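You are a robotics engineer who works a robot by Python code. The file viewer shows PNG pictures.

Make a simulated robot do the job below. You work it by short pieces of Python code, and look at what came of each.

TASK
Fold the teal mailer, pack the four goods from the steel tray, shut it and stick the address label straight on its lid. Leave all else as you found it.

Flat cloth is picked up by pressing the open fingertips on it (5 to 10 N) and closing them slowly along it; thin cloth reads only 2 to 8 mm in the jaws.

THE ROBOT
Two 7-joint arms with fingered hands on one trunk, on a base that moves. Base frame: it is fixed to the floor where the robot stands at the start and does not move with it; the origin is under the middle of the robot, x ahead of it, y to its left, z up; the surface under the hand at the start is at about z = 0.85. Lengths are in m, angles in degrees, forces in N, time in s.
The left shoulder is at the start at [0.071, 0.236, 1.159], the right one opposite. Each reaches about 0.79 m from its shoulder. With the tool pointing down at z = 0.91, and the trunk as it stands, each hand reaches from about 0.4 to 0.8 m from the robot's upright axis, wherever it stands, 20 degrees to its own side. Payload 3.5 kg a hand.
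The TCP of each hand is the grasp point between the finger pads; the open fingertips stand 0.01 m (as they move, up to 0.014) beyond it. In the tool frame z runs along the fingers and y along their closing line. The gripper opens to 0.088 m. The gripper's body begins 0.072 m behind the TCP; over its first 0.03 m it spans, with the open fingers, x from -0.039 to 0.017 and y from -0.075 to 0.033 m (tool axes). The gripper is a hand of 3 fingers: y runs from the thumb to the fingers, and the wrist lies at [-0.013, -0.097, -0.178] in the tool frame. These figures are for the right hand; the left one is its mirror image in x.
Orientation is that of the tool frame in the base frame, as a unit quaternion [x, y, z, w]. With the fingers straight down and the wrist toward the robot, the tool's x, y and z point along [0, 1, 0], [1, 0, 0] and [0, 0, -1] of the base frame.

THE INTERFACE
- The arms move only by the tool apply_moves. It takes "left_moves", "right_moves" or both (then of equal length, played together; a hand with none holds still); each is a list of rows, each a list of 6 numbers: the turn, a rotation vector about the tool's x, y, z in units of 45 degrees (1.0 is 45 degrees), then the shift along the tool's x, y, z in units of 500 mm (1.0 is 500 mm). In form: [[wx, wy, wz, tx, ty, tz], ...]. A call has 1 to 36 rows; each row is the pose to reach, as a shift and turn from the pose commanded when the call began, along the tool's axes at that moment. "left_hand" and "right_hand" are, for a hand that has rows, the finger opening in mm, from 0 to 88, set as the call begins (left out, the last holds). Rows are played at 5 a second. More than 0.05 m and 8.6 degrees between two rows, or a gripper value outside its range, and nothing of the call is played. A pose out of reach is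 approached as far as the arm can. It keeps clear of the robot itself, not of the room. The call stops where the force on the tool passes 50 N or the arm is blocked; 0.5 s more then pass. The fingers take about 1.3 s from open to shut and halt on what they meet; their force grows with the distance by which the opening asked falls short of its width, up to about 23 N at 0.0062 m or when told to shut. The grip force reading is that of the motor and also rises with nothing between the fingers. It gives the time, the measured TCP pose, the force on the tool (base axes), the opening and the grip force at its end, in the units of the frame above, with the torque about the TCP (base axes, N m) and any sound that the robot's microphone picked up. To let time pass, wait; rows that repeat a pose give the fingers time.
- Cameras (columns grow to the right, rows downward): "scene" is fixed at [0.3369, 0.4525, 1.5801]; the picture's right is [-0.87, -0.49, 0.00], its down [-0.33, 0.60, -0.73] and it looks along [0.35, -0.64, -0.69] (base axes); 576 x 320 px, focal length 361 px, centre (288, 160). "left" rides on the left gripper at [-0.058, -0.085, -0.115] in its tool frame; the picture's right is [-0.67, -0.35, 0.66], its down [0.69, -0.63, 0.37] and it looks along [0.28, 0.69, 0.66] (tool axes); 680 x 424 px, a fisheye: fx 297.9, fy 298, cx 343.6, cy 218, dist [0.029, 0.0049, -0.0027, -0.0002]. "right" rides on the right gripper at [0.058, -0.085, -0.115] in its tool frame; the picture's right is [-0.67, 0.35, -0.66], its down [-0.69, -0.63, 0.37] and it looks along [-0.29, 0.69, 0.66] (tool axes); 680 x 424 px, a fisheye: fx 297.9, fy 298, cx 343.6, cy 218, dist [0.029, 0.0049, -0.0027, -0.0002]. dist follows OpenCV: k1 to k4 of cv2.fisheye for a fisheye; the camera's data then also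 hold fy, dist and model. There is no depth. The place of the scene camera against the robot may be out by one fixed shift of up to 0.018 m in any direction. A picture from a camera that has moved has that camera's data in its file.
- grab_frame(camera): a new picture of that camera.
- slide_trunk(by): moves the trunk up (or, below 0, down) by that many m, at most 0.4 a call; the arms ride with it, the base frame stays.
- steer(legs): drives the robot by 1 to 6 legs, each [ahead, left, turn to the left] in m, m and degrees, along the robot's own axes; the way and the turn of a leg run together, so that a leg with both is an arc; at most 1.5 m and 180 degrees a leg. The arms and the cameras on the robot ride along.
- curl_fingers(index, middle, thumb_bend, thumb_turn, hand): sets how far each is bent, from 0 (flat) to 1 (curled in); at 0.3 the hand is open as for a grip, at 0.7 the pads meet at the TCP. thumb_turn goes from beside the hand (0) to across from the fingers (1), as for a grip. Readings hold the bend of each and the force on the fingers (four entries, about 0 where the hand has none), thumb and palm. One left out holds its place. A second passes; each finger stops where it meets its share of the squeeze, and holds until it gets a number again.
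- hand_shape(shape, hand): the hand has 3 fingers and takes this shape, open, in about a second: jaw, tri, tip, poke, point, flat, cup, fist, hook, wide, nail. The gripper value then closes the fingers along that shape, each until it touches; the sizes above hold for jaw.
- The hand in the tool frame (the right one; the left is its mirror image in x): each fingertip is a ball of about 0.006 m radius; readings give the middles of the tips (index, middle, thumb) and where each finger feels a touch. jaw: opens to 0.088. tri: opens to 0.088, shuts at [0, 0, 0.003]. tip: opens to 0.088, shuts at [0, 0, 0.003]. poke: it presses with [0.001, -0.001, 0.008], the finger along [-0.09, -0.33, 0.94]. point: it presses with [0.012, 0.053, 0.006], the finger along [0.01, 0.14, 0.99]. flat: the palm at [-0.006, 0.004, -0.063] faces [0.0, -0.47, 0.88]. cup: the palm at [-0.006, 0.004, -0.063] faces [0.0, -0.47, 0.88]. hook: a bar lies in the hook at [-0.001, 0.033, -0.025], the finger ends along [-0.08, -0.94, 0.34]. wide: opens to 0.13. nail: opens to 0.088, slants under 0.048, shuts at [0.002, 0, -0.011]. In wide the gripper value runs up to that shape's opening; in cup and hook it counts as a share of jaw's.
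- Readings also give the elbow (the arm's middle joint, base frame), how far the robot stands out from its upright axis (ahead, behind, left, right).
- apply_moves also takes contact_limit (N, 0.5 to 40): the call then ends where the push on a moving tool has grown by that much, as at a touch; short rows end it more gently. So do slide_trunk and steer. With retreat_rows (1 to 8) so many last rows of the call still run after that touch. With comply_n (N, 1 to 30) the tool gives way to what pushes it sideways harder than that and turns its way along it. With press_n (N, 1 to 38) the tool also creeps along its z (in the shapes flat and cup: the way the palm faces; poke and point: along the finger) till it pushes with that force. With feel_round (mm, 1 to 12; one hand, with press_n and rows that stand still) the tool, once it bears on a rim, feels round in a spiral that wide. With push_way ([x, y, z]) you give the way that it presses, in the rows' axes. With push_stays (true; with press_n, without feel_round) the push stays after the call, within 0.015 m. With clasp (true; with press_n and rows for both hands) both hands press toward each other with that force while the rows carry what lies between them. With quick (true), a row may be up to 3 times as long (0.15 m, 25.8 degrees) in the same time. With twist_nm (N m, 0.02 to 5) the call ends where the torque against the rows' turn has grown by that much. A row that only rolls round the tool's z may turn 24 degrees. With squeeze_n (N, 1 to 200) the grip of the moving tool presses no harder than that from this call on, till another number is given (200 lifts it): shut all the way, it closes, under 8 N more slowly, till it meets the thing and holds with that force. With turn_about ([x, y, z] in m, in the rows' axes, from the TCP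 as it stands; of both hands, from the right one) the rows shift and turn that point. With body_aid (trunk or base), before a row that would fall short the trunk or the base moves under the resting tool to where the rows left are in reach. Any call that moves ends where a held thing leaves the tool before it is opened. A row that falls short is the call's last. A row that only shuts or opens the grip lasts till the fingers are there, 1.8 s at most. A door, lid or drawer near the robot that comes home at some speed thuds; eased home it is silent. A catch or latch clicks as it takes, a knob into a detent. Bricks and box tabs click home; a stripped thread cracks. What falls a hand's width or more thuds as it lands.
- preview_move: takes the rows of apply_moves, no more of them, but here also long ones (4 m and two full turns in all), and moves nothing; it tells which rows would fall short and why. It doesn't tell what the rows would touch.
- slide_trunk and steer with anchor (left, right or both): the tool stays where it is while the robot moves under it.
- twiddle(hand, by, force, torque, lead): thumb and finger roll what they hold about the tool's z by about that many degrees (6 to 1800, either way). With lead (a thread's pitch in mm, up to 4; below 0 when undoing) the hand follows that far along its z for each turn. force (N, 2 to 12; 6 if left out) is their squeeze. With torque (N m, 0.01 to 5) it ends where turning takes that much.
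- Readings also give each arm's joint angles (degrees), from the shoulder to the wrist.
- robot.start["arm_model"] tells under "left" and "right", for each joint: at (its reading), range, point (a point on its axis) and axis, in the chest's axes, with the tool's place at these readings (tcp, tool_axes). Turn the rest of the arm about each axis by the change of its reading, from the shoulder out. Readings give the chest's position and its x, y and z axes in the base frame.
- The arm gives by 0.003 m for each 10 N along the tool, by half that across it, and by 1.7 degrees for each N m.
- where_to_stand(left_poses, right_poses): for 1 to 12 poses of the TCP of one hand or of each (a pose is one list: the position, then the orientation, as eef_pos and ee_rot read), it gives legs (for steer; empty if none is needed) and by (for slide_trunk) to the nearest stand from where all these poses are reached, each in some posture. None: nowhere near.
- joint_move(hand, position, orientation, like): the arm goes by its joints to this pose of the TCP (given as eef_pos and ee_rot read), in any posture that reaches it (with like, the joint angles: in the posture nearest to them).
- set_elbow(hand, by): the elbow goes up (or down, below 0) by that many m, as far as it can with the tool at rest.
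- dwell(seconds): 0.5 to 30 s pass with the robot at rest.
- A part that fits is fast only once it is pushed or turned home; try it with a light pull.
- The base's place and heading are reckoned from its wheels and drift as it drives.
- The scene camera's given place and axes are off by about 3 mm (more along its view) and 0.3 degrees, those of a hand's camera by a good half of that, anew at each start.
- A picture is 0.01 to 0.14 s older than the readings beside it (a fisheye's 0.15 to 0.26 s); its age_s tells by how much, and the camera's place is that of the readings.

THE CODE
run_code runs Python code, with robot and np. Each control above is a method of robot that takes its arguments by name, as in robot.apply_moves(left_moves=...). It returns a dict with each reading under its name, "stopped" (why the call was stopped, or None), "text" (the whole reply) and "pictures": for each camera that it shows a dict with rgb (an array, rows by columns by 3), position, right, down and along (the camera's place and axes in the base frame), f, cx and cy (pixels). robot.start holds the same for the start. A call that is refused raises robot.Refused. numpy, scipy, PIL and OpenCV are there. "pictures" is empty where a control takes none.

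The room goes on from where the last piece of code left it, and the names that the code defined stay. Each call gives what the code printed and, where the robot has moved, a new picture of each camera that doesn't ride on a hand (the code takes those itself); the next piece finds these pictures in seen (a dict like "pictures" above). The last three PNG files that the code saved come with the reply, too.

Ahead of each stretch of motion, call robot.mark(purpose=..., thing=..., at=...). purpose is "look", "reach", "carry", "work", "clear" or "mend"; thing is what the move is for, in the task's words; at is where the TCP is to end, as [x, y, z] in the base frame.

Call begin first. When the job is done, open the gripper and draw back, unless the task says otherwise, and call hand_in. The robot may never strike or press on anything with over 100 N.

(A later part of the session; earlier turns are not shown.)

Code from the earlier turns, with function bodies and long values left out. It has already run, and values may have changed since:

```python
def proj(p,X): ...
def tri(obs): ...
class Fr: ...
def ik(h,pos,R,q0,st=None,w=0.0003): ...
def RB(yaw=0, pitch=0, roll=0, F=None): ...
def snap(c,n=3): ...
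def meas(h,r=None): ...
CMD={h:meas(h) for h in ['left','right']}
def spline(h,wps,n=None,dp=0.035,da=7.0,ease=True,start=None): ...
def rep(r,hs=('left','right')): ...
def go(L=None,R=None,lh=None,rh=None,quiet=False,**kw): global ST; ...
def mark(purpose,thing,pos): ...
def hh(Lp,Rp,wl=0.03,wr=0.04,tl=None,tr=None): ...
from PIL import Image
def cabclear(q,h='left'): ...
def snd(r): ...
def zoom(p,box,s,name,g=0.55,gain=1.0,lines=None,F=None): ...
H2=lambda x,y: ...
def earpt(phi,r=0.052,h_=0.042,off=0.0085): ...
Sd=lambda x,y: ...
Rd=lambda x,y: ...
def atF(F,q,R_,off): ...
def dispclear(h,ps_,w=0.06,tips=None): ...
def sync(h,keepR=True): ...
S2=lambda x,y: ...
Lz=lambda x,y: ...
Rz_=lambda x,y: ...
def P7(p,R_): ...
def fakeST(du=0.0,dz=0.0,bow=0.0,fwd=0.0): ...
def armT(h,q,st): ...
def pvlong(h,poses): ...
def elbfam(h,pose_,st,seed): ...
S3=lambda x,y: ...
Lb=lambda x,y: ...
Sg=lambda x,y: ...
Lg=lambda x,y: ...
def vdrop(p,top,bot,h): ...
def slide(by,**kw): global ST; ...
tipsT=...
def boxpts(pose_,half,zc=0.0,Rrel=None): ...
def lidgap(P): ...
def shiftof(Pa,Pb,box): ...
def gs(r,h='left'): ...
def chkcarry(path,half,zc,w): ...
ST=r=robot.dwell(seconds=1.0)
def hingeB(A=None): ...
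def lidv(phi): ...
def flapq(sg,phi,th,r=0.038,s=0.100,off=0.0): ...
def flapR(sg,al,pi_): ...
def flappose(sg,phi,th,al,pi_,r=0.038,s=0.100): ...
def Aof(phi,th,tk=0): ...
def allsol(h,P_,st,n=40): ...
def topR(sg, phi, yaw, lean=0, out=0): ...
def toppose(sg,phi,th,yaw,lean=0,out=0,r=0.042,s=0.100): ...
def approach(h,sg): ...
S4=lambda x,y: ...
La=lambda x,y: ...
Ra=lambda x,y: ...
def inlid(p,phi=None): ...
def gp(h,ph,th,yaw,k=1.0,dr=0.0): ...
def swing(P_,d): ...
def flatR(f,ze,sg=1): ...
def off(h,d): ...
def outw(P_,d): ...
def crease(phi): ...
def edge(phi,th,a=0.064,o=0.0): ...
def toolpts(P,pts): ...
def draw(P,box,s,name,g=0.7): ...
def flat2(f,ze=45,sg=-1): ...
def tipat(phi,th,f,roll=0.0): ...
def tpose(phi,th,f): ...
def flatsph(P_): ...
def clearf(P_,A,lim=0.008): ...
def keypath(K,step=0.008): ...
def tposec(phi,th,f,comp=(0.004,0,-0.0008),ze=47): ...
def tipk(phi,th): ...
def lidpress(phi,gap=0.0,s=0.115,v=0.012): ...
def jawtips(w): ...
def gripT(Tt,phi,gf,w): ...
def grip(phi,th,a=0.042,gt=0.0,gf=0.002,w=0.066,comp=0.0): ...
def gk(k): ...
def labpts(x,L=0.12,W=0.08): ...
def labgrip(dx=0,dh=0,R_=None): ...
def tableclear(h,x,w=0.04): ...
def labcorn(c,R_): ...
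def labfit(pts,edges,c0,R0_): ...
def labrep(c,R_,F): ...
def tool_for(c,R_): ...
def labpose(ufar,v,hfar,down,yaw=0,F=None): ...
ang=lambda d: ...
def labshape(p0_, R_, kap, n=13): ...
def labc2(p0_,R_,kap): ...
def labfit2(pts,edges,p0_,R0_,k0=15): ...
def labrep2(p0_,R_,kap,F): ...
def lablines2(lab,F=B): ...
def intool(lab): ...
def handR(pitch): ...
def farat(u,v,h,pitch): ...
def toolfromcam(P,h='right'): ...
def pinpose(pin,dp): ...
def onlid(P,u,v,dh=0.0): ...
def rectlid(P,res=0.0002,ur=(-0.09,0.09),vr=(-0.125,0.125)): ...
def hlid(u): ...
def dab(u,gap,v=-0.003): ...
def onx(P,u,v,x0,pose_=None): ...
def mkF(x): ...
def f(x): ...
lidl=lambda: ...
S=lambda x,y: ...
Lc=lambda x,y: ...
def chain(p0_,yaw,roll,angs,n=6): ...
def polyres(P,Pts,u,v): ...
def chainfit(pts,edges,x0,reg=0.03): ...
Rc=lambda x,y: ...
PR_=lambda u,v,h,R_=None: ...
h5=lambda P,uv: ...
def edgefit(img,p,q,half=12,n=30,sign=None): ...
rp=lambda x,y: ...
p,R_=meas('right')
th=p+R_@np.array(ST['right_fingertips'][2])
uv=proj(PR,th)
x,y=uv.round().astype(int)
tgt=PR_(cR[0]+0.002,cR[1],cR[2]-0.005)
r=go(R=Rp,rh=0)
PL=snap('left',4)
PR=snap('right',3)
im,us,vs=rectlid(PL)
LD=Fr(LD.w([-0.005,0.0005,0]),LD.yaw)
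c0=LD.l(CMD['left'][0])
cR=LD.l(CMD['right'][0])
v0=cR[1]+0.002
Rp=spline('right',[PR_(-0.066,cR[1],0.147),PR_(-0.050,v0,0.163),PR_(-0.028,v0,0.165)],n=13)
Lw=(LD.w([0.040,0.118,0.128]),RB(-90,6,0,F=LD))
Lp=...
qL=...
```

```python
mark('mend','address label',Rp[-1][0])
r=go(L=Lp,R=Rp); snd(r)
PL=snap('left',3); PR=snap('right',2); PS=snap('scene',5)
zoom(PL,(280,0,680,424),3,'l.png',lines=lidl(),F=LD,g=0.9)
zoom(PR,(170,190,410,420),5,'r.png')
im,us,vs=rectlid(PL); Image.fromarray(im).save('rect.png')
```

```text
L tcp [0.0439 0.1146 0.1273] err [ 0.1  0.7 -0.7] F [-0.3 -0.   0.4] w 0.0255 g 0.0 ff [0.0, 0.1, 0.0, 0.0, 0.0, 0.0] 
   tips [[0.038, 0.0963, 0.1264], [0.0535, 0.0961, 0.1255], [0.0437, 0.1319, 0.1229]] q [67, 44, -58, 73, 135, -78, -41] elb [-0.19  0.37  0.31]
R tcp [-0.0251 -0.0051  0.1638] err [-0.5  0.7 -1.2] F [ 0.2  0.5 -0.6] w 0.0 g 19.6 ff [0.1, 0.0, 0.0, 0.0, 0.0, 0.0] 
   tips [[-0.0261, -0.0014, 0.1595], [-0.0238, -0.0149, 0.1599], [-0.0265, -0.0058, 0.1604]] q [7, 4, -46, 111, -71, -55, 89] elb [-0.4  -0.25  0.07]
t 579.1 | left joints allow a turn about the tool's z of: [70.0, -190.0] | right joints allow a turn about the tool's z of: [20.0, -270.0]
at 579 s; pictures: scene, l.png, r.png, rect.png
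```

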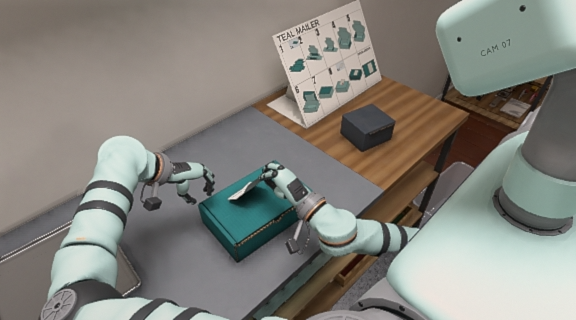

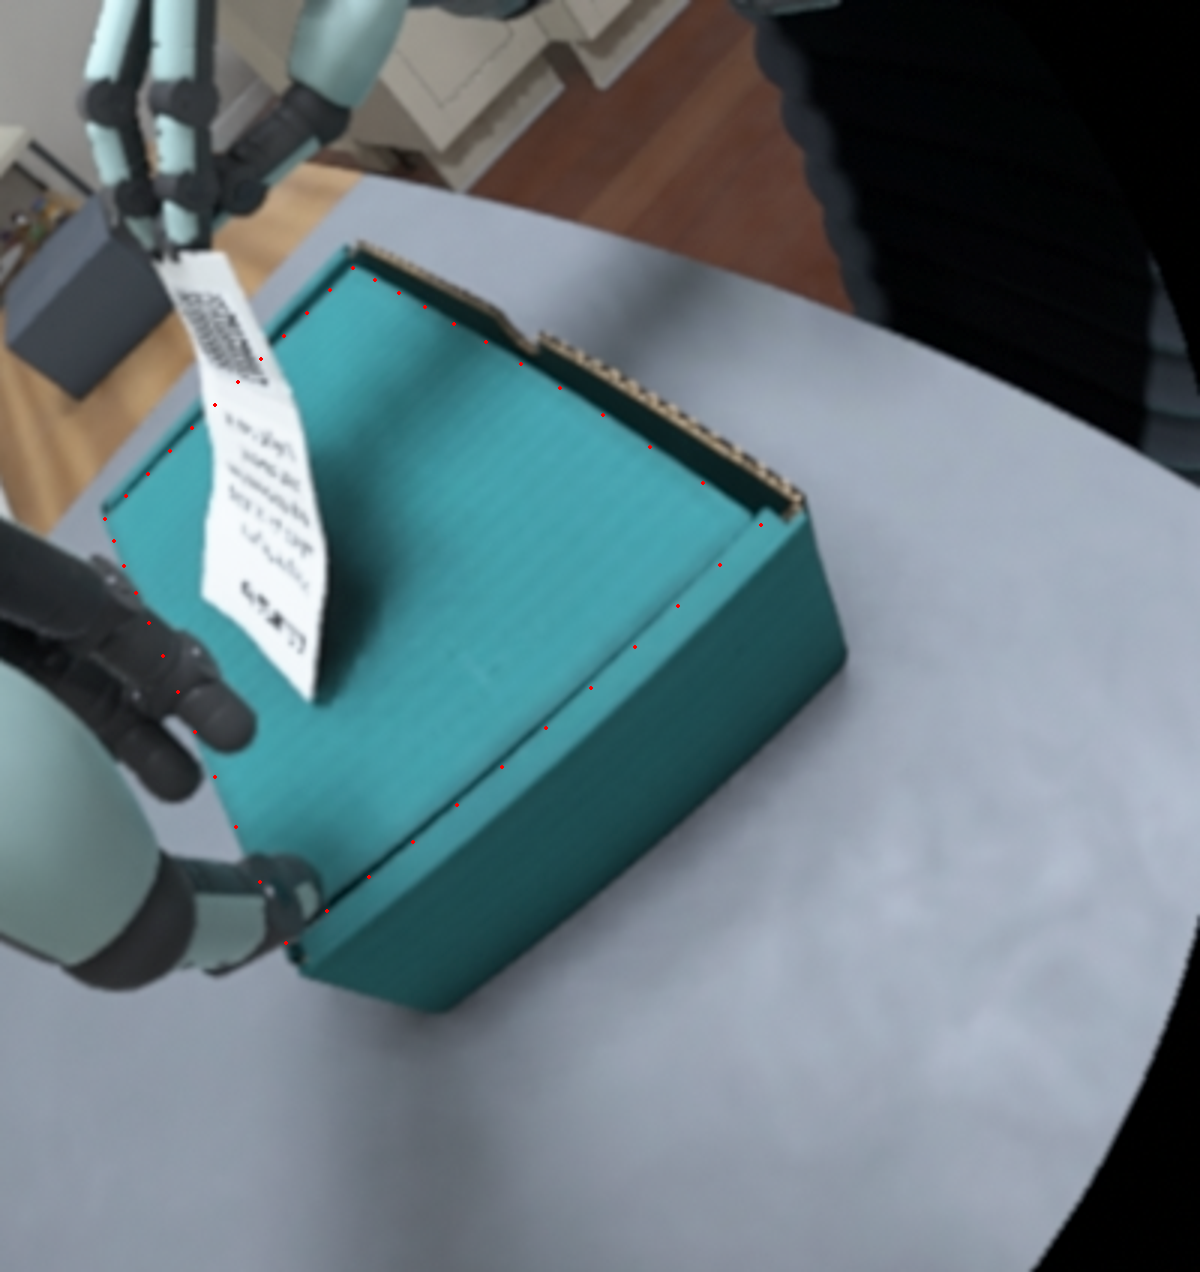

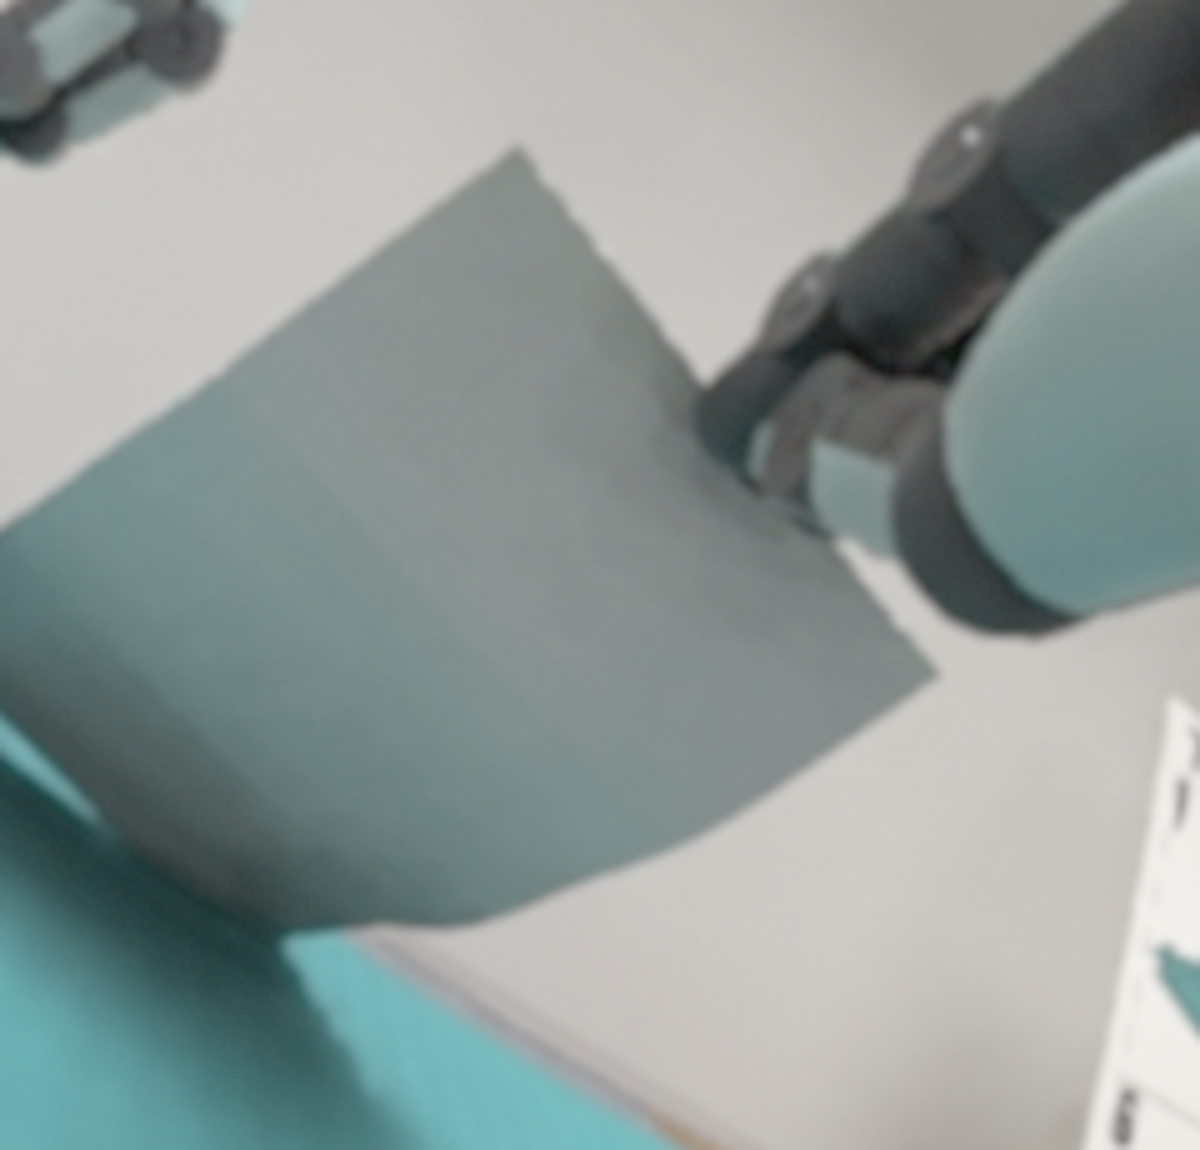

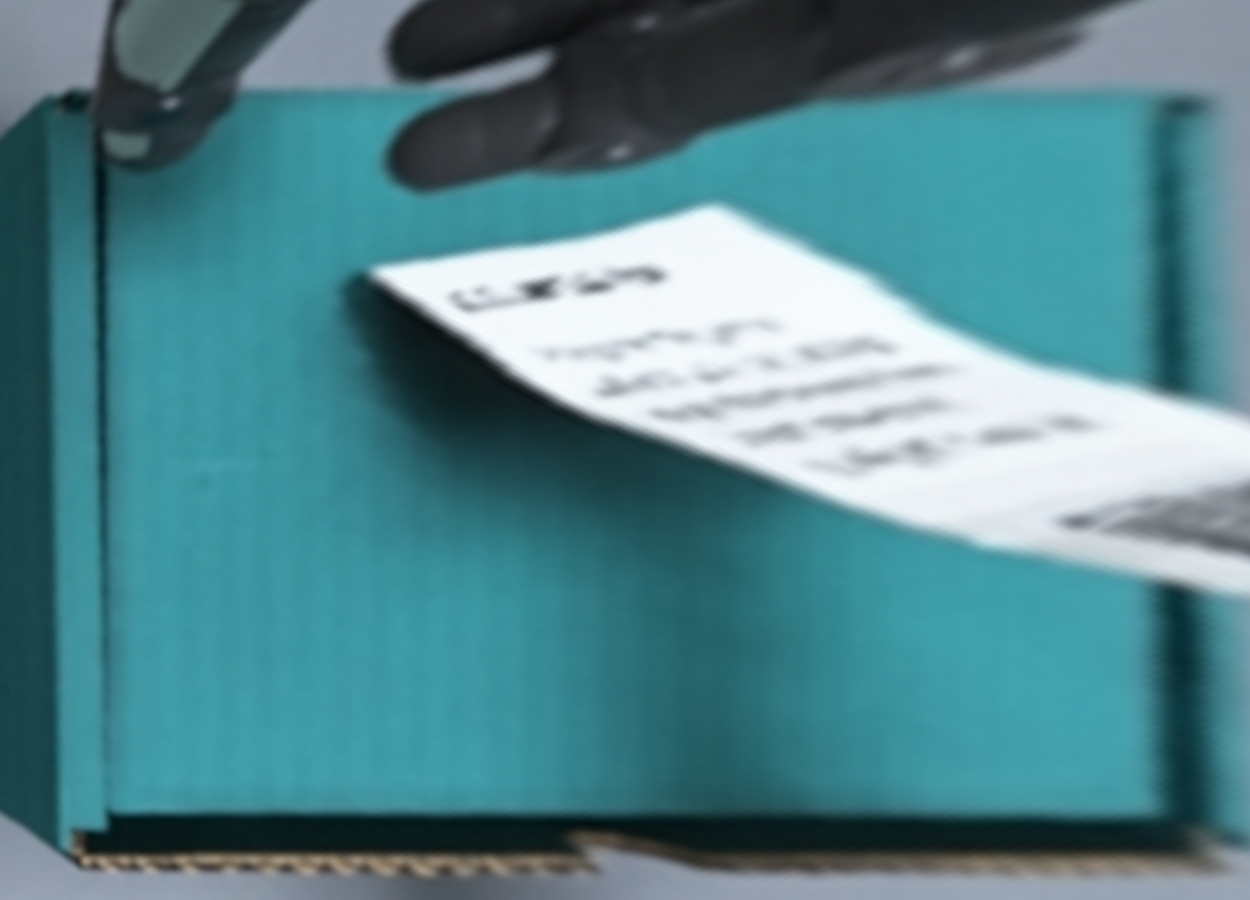

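```python
PL=snap('left',4); PR=snap('right',4); PS=snap('scene',6)
r=robot.preview_move(right_moves=[[0]*6]); print(r['text'][:600])
zoom(PL,(310,50,430,250),6,'l.png',g=1.0)
zoom(PR,(130,190,400,420),5,'r.png')
zoom(PS,(205,140,315,225),12,'s.png',g=0.8);
```

```text
every row is in reach
right fingertips at the last pose, as now bent (base frame): [[0.651, 0.017, 1.012], [0.649, 0.005, 1.013], [0.649, 0.013, 1.014]]
at 579 s; pictures: scene, l.png, r.png, s.png
```

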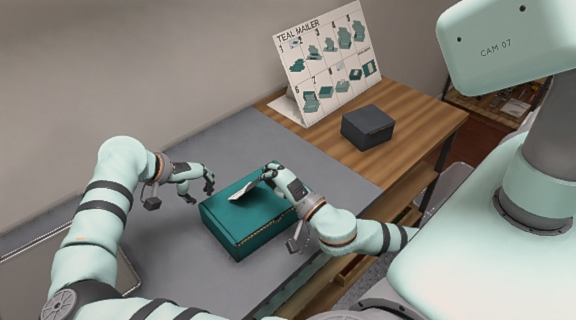

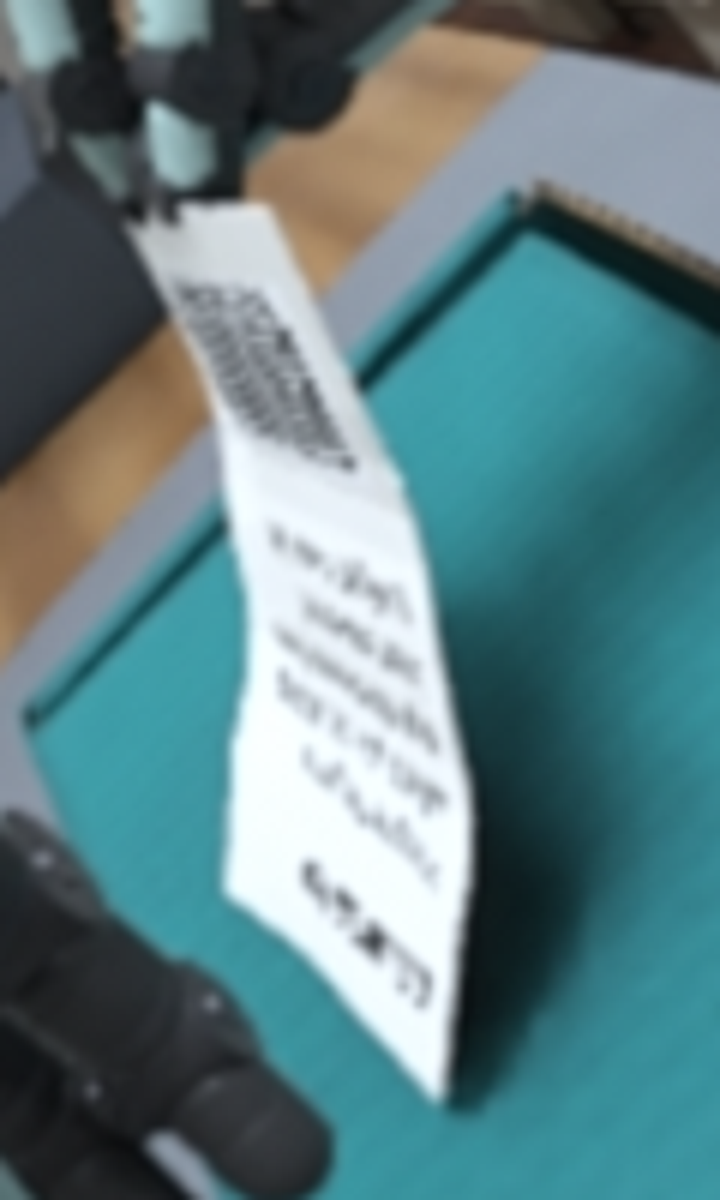

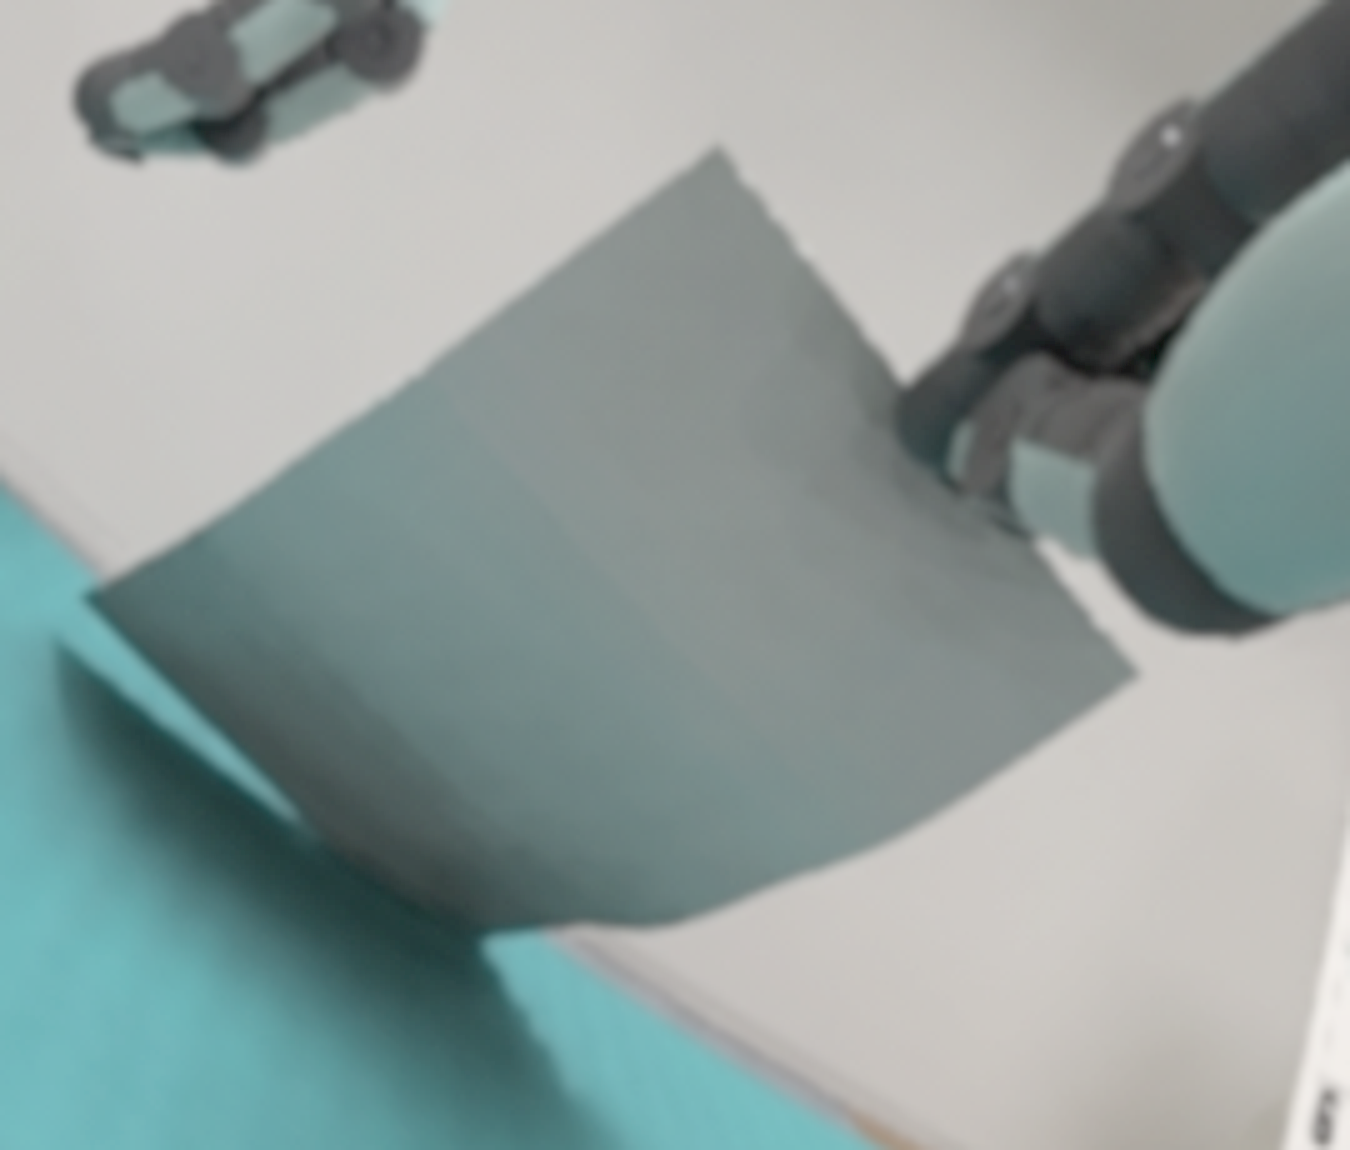

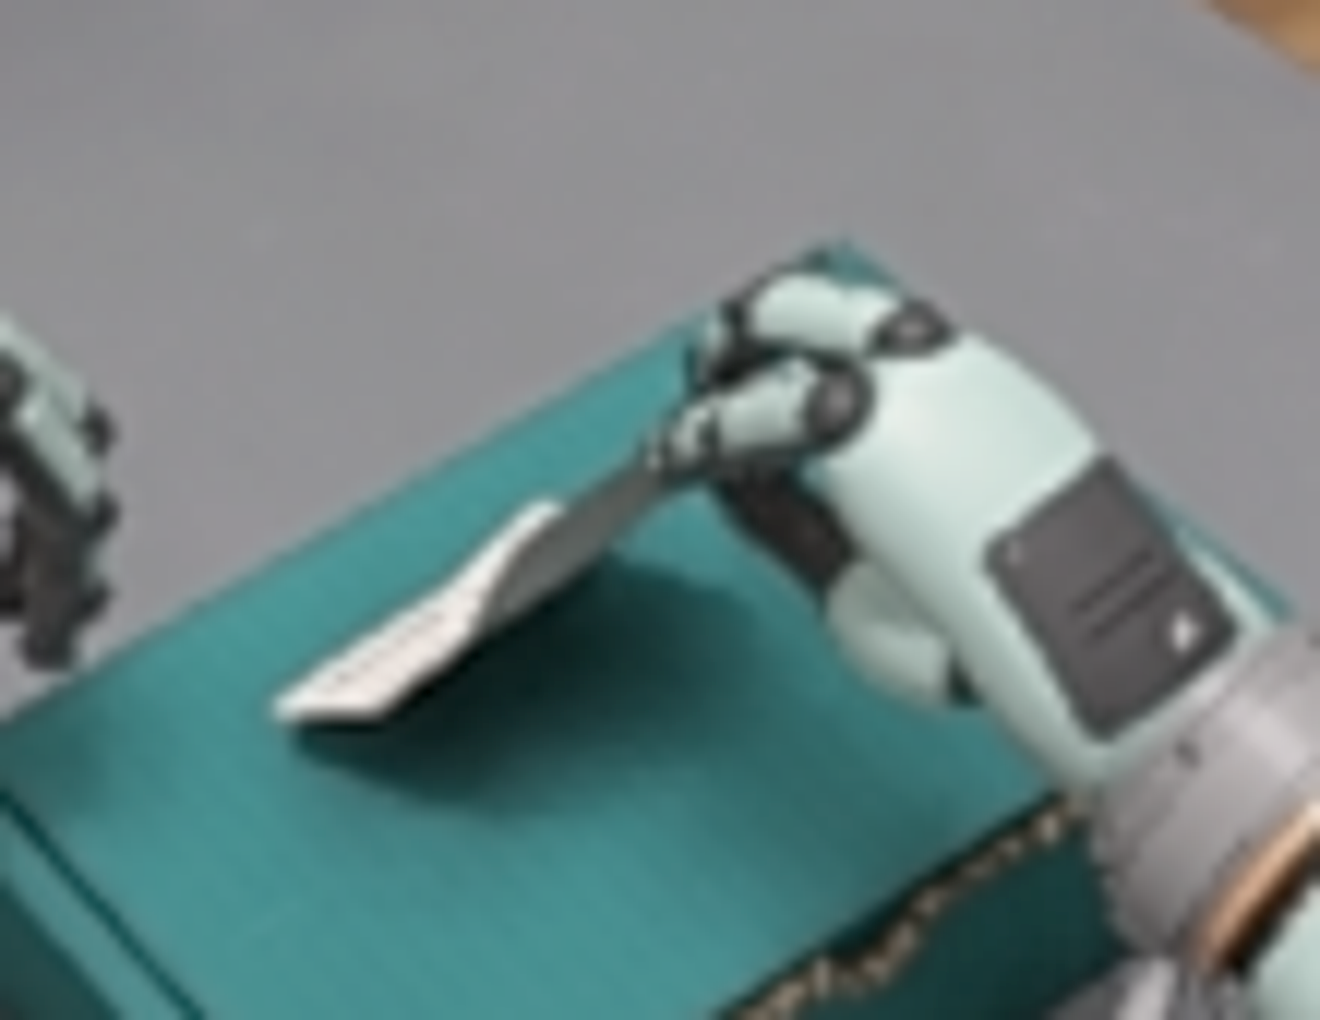

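```python
L6=lambda x,y:(310+x/6,50+y/6); R5=lambda x,y:(130+x/5,190+y/5); S12=lambda x,y:(205+x/12,140+y/12)
C={}
for k,obs in (('NL',[h5(PL,L6(272,205)),h5(PR,R5(718,147))]),('NR',[h5(PL,L6(127,228)),h5(PR,R5(1138,675))]),('FL',[h5(PL,L6(444,1107)),h5(PR,R5(82,596))]),('FLs',[h5(PL,L6(444,1107)),h5(PR,R5(82,596)),h5(PS,S12(275,708))]),('FRv',[h5(PL,L6(226,890)),h5(PR,R5(482,935))]),('FRs',[h5(PL,L6(226,890)),h5(PR,R5(482,935)),h5(PS,S12(545,500))]),('Fk',[h5(PL,L6(310,965)),h5(PR,R5(310,830))]),('kL',[h5(PL,L6(403,478)),h5(PR,R5(432,365))])):
    X,e=tri(obs); C[k]=LD.l(X); print(k,C[k].round(4),np.round(e,4))
print(np.linalg.norm(C['NL']-C['NR']),np.linalg.norm(C['NL']-C['FL']),np.linalg.norm(C['NR']-C['FRv']),np.linalg.norm(C['FL']-C['FRv']))
print(tipsT('right',LD),LD.l(meas('right')[0]))
print({k:v for k,v in PL.items() if k in('age_s','time')},{k:v for k,v in PS.items() if k in('age_s','time')})
r1=robot.grab_frame(camera='scene'); print(r1['text'][:400]); print({k:v for k,v in r1['pictures']['scene'].items() if k!='rgb'})
r1=robot.grab_frame(camera='right'); print({k:v for k,v in r1['pictures']['right'].items() if k!='rgb'})
```

```text
NL [-0.0301  0.0392  0.1635] [0.0014 0.0014]
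NR [-0.0193 -0.0349  0.151 ] [0.0009 0.0009]
FL [0.0333 0.06   0.0751] [0.0012 0.0012]
FLs [0.0346 0.0593 0.0757] [0.001  0.0024 0.0026]
FRv [ 0.0475 -0.0133  0.0703] [0.0018 0.0018]
FRs [ 0.0495 -0.0156  0.0705] [0.0014 0.0035 0.0033]
Fk [0.0411 0.0161 0.0698] [0.0025 0.0025]
kL [-0.0188  0.0444  0.131 ] [0.0029 0.0029]
0.07585089265669549 0.11071699034035727 0.10699482462673206 0.07484566176830905
[[-0.0295  0.0025  0.1595]
 [-0.0271 -0.011   0.1599]
 [-0.0299 -0.0019  0.1604]] [-0.02848667 -0.00123175  0.1638    ]
{'age_s': 0.219} {'age_s': 0.094}
taken
{'position': array([0.3369, 0.4525, 1.5801]), 'right': array([-0.8743, -0.4853,  0.    ]), 'down': array([-0.3333,  0.6005, -0.7269]), 'along': array([ 0.3527, -0.6355, -0.6868]), 'f': 360.8, 'cx': 288.0, 'cy': 160.0, 'age_s': 0.094}
{'position': array([0.5323, 0.107 , 0.9789]), 'right': array([-0.6319, -0.5123,  0.5817]), 'down': array([-0.093, -0.695, -0.713]), 'along': array([ 0.7695, -0.5046,  0.3915]), 'f': 297.9, 'cx': 343.6, 'cy': 218.0, 'fy': 298.0, 'dist': array([ 0.029 ,  0.0049, -0.0027, -0.0002]), 'model': 'fisheye', 'age_s': 0.185}
at 579 s; pictures: none, as the robot has not moved
```

```python
print(ST['right_bend'],ST['right_fingertips'])
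mark('mend','address label',meas('right')[0])
r=robot.curl_fingers(thumb_bend=0.38,hand='right'); ST=r; rep(r,['right']); print(r['right_bend'],r['right_fingertips']); print(tipsT('right',LD))
PL=snap('left',3); PR=snap('right',3); PS=snap('scene',4)
zoom(PL,(300,30,480,260),5,'l.png',g=1.0)
zoom(PR,(130,190,400,420),5,'r.png')
zoom(PS,(205,140,315,225),12,'s.png',g=0.8);
```

```text
[0.73, 0.72, 0.69, 1.0] [[0.0039, -0.0042, 0.001], [-0.0098, -0.0035, 0.0021], [-0.0005, -0.0037, 0.0]]
R tcp [-0.0252 -0.0052  0.1639] err [-0.6  0.7 -1.1] F [-0.1  0.2  0.6] w 0.017 g 0.0 ff [0.0, 0.0, 0.0, 0.1, 0.0, 0.0] 
   tips [[-0.0369, -0.0032, 0.151], [-0.0306, -0.014, 0.1553], [-0.0418, -0.0134, 0.1211]] q [7, 4, -46, 111, -71, -55, 89] elb [-0.4  -0.25  0.07]
t 580.4 | 
[0.78, 0.76, 0.38, 0.95] [[0.003, -0.0163, -0.0057], [-0.0083, -0.0104, -0.0022], [-0.0064, -0.0462, 0.0006]]
[[-0.0403  0.0007  0.151 ]
 [-0.0339 -0.0101  0.1553]
 [-0.0452 -0.0095  0.1211]]
at 581 s; pictures: scene, l.png, r.png, s.png
```

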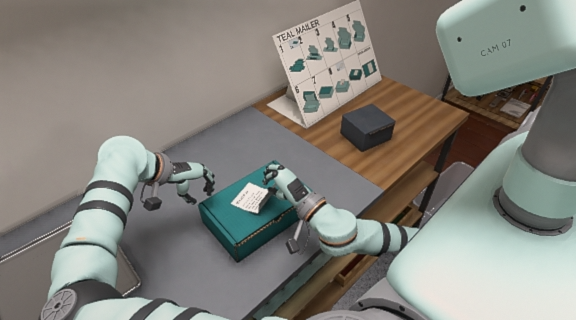

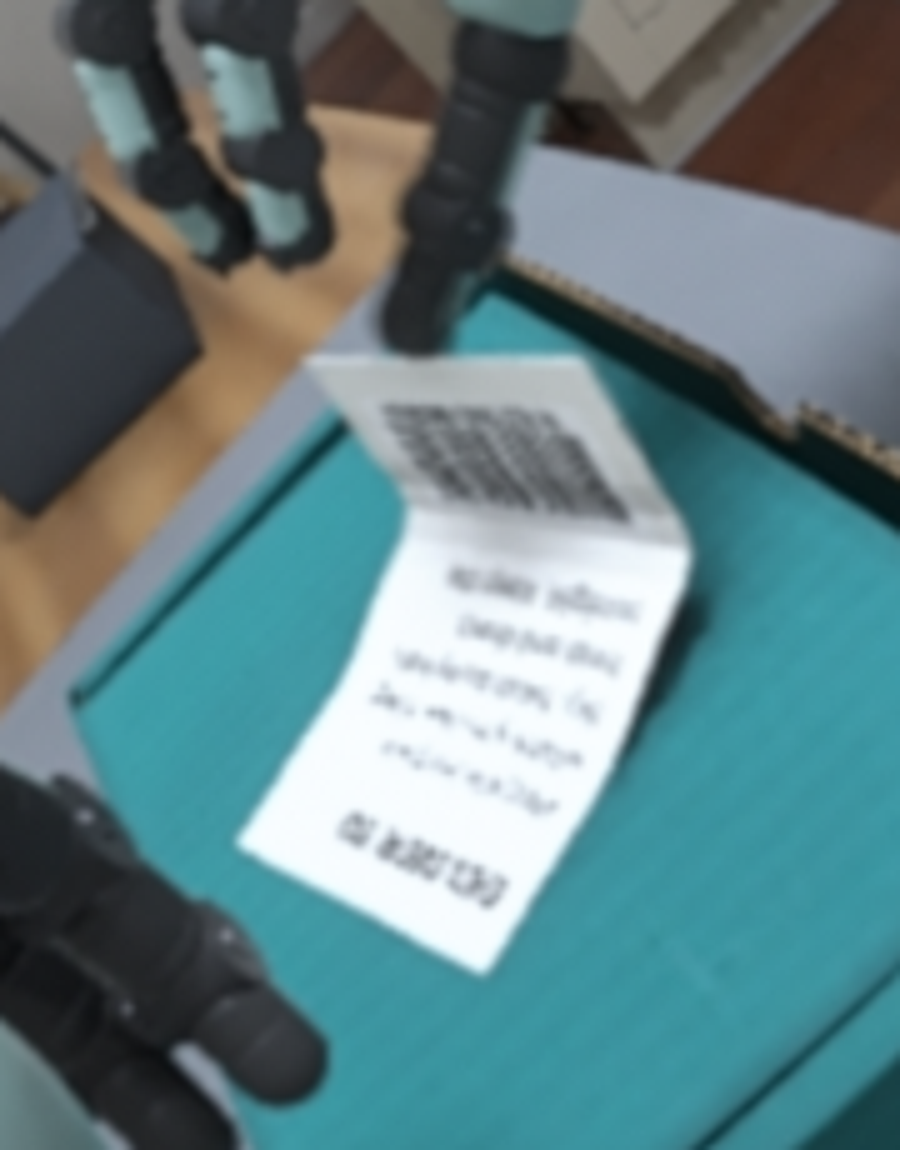

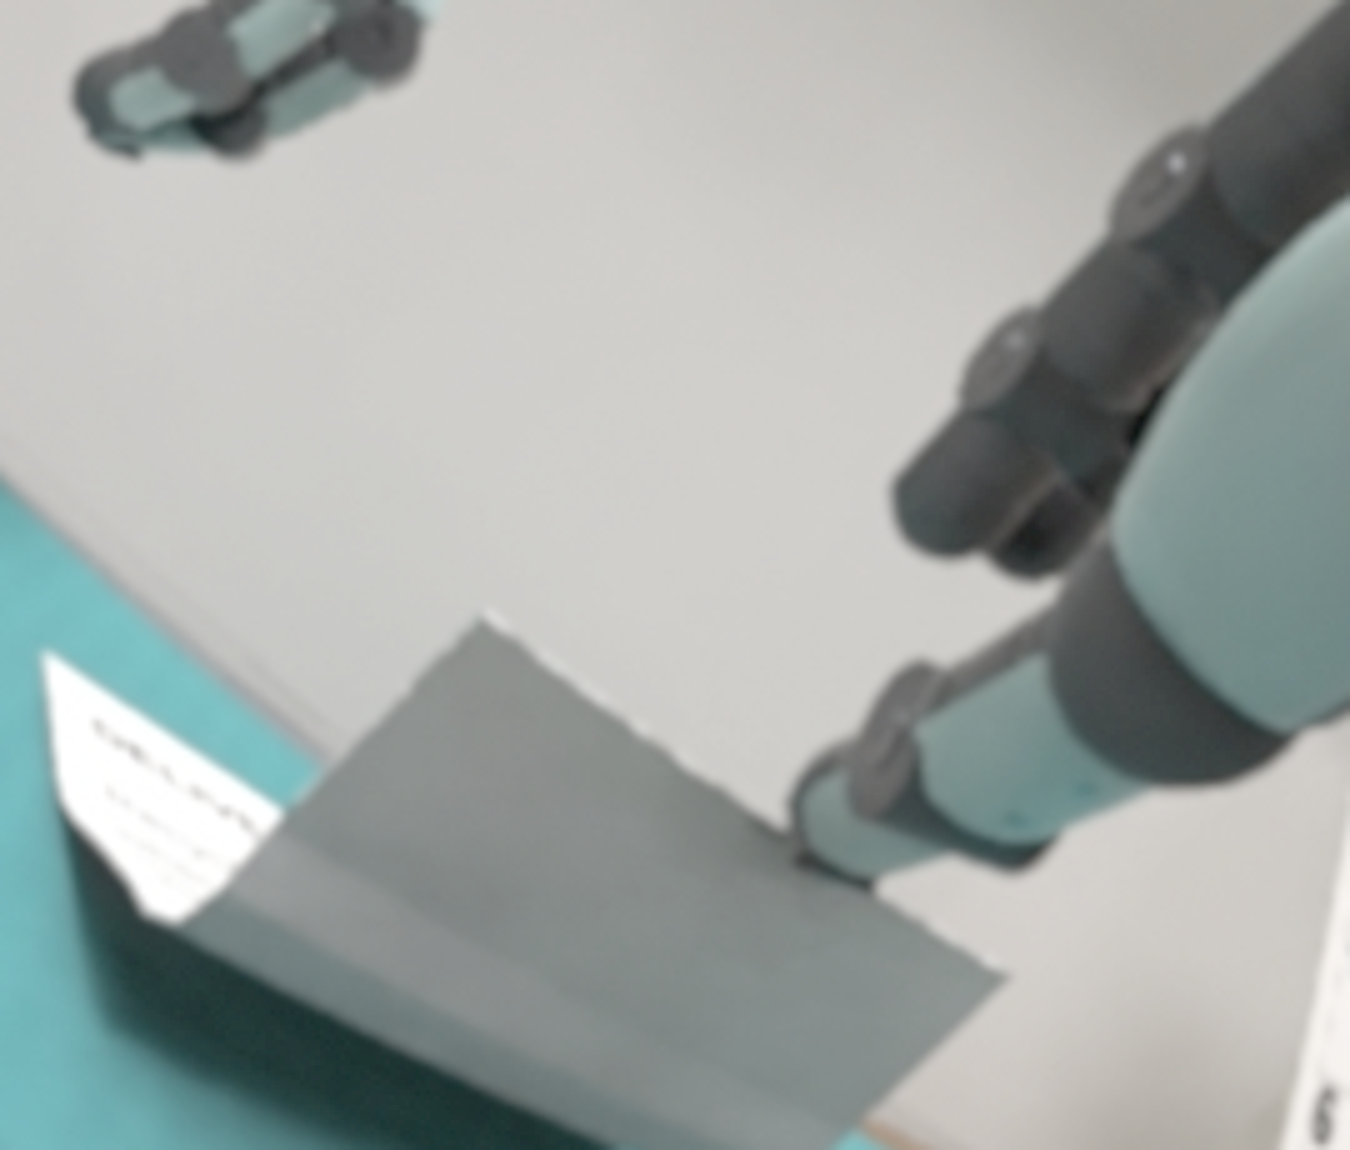

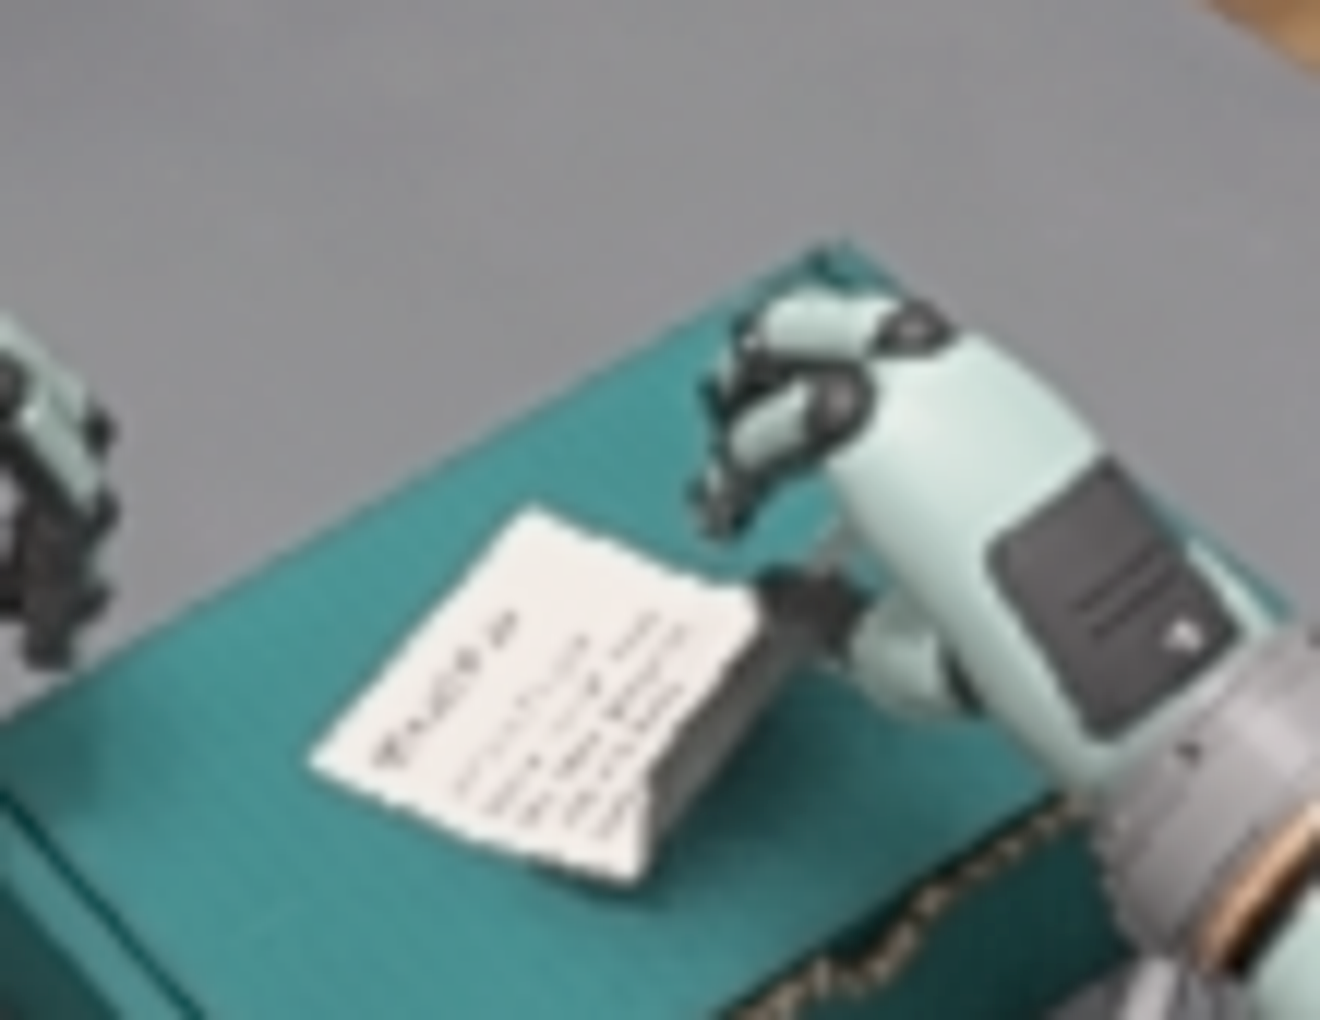

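```python
L5=lambda x,y:(300+x/5,30+y/5)
C={}
for k,obs in (('NL',[h5(PL,L5(583,358)),h5(PR,R5(484,617))]),('NLs',[h5(PL,L5(583,358)),h5(PR,R5(484,617)),h5(PS,S12(648,785))]),('NR',[h5(PL,L5(305,358)),h5(PR,R5(1008,978))]),('FL',[h5(PL,L5(486,975)),h5(PR,R5(45,652)),h5(PS,S12(307,765))]),('FR',[h5(PL,L5(237,845)),h5(PS,S12(532,505))]),('H2L',[h5(PL,L5(692,555)),h5(PR,R5(178,925)),h5(PS,S12(635,885))])):
    X,e=tri(obs); C[k]=LD.l(X); print(k,C[k].round(4),np.round(e,4))
for k,b in (('FL',(486,975)),('FR',(237,845)),('H1R',(345,672))): print(k,'onlid',onlid(PL,*L5(*b)).round(4))
im,us,vs=rectlid(PL); Image.fromarray(im).save('rect.png')
p,R_=meas('right'); th=p+R_@np.array(ST['right_fingertips'][2])
uv=proj(PL,th); x,y=uv.round().astype(int); zoom(PL,(x-40,y-40,x+40,y+40),14,'l.png',g=0.5)
uv=proj(PR,th); x,y=uv.round().astype(int); zoom(PR,(x-45,y-45,x+45,y+35),14,'r.png',g=0.7);
```

```text
NL [-0.0537  0.0299  0.1172] [0.0013 0.0013]
NLs [-0.054   0.0309  0.117 ] [0.002  0.0009 0.0016]
NR [-0.028  -0.0403  0.1169] [0.0013 0.0013]
FL [0.0228 0.0586 0.0705] [0.002  0.0024 0.0021]
FR [ 0.049  -0.0139  0.0731] [0.0014 0.0014]
H2L [-0.0468  0.0323  0.0795] [0.001  0.0012 0.0003]
FL onlid [0.0226 0.0542 0.0684]
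FR onlid [ 0.0492 -0.0175  0.0692]
H1R onlid [ 0.0114 -0.0341  0.0681]
at 581 s; pictures: rect.png, l.png, r.png
```

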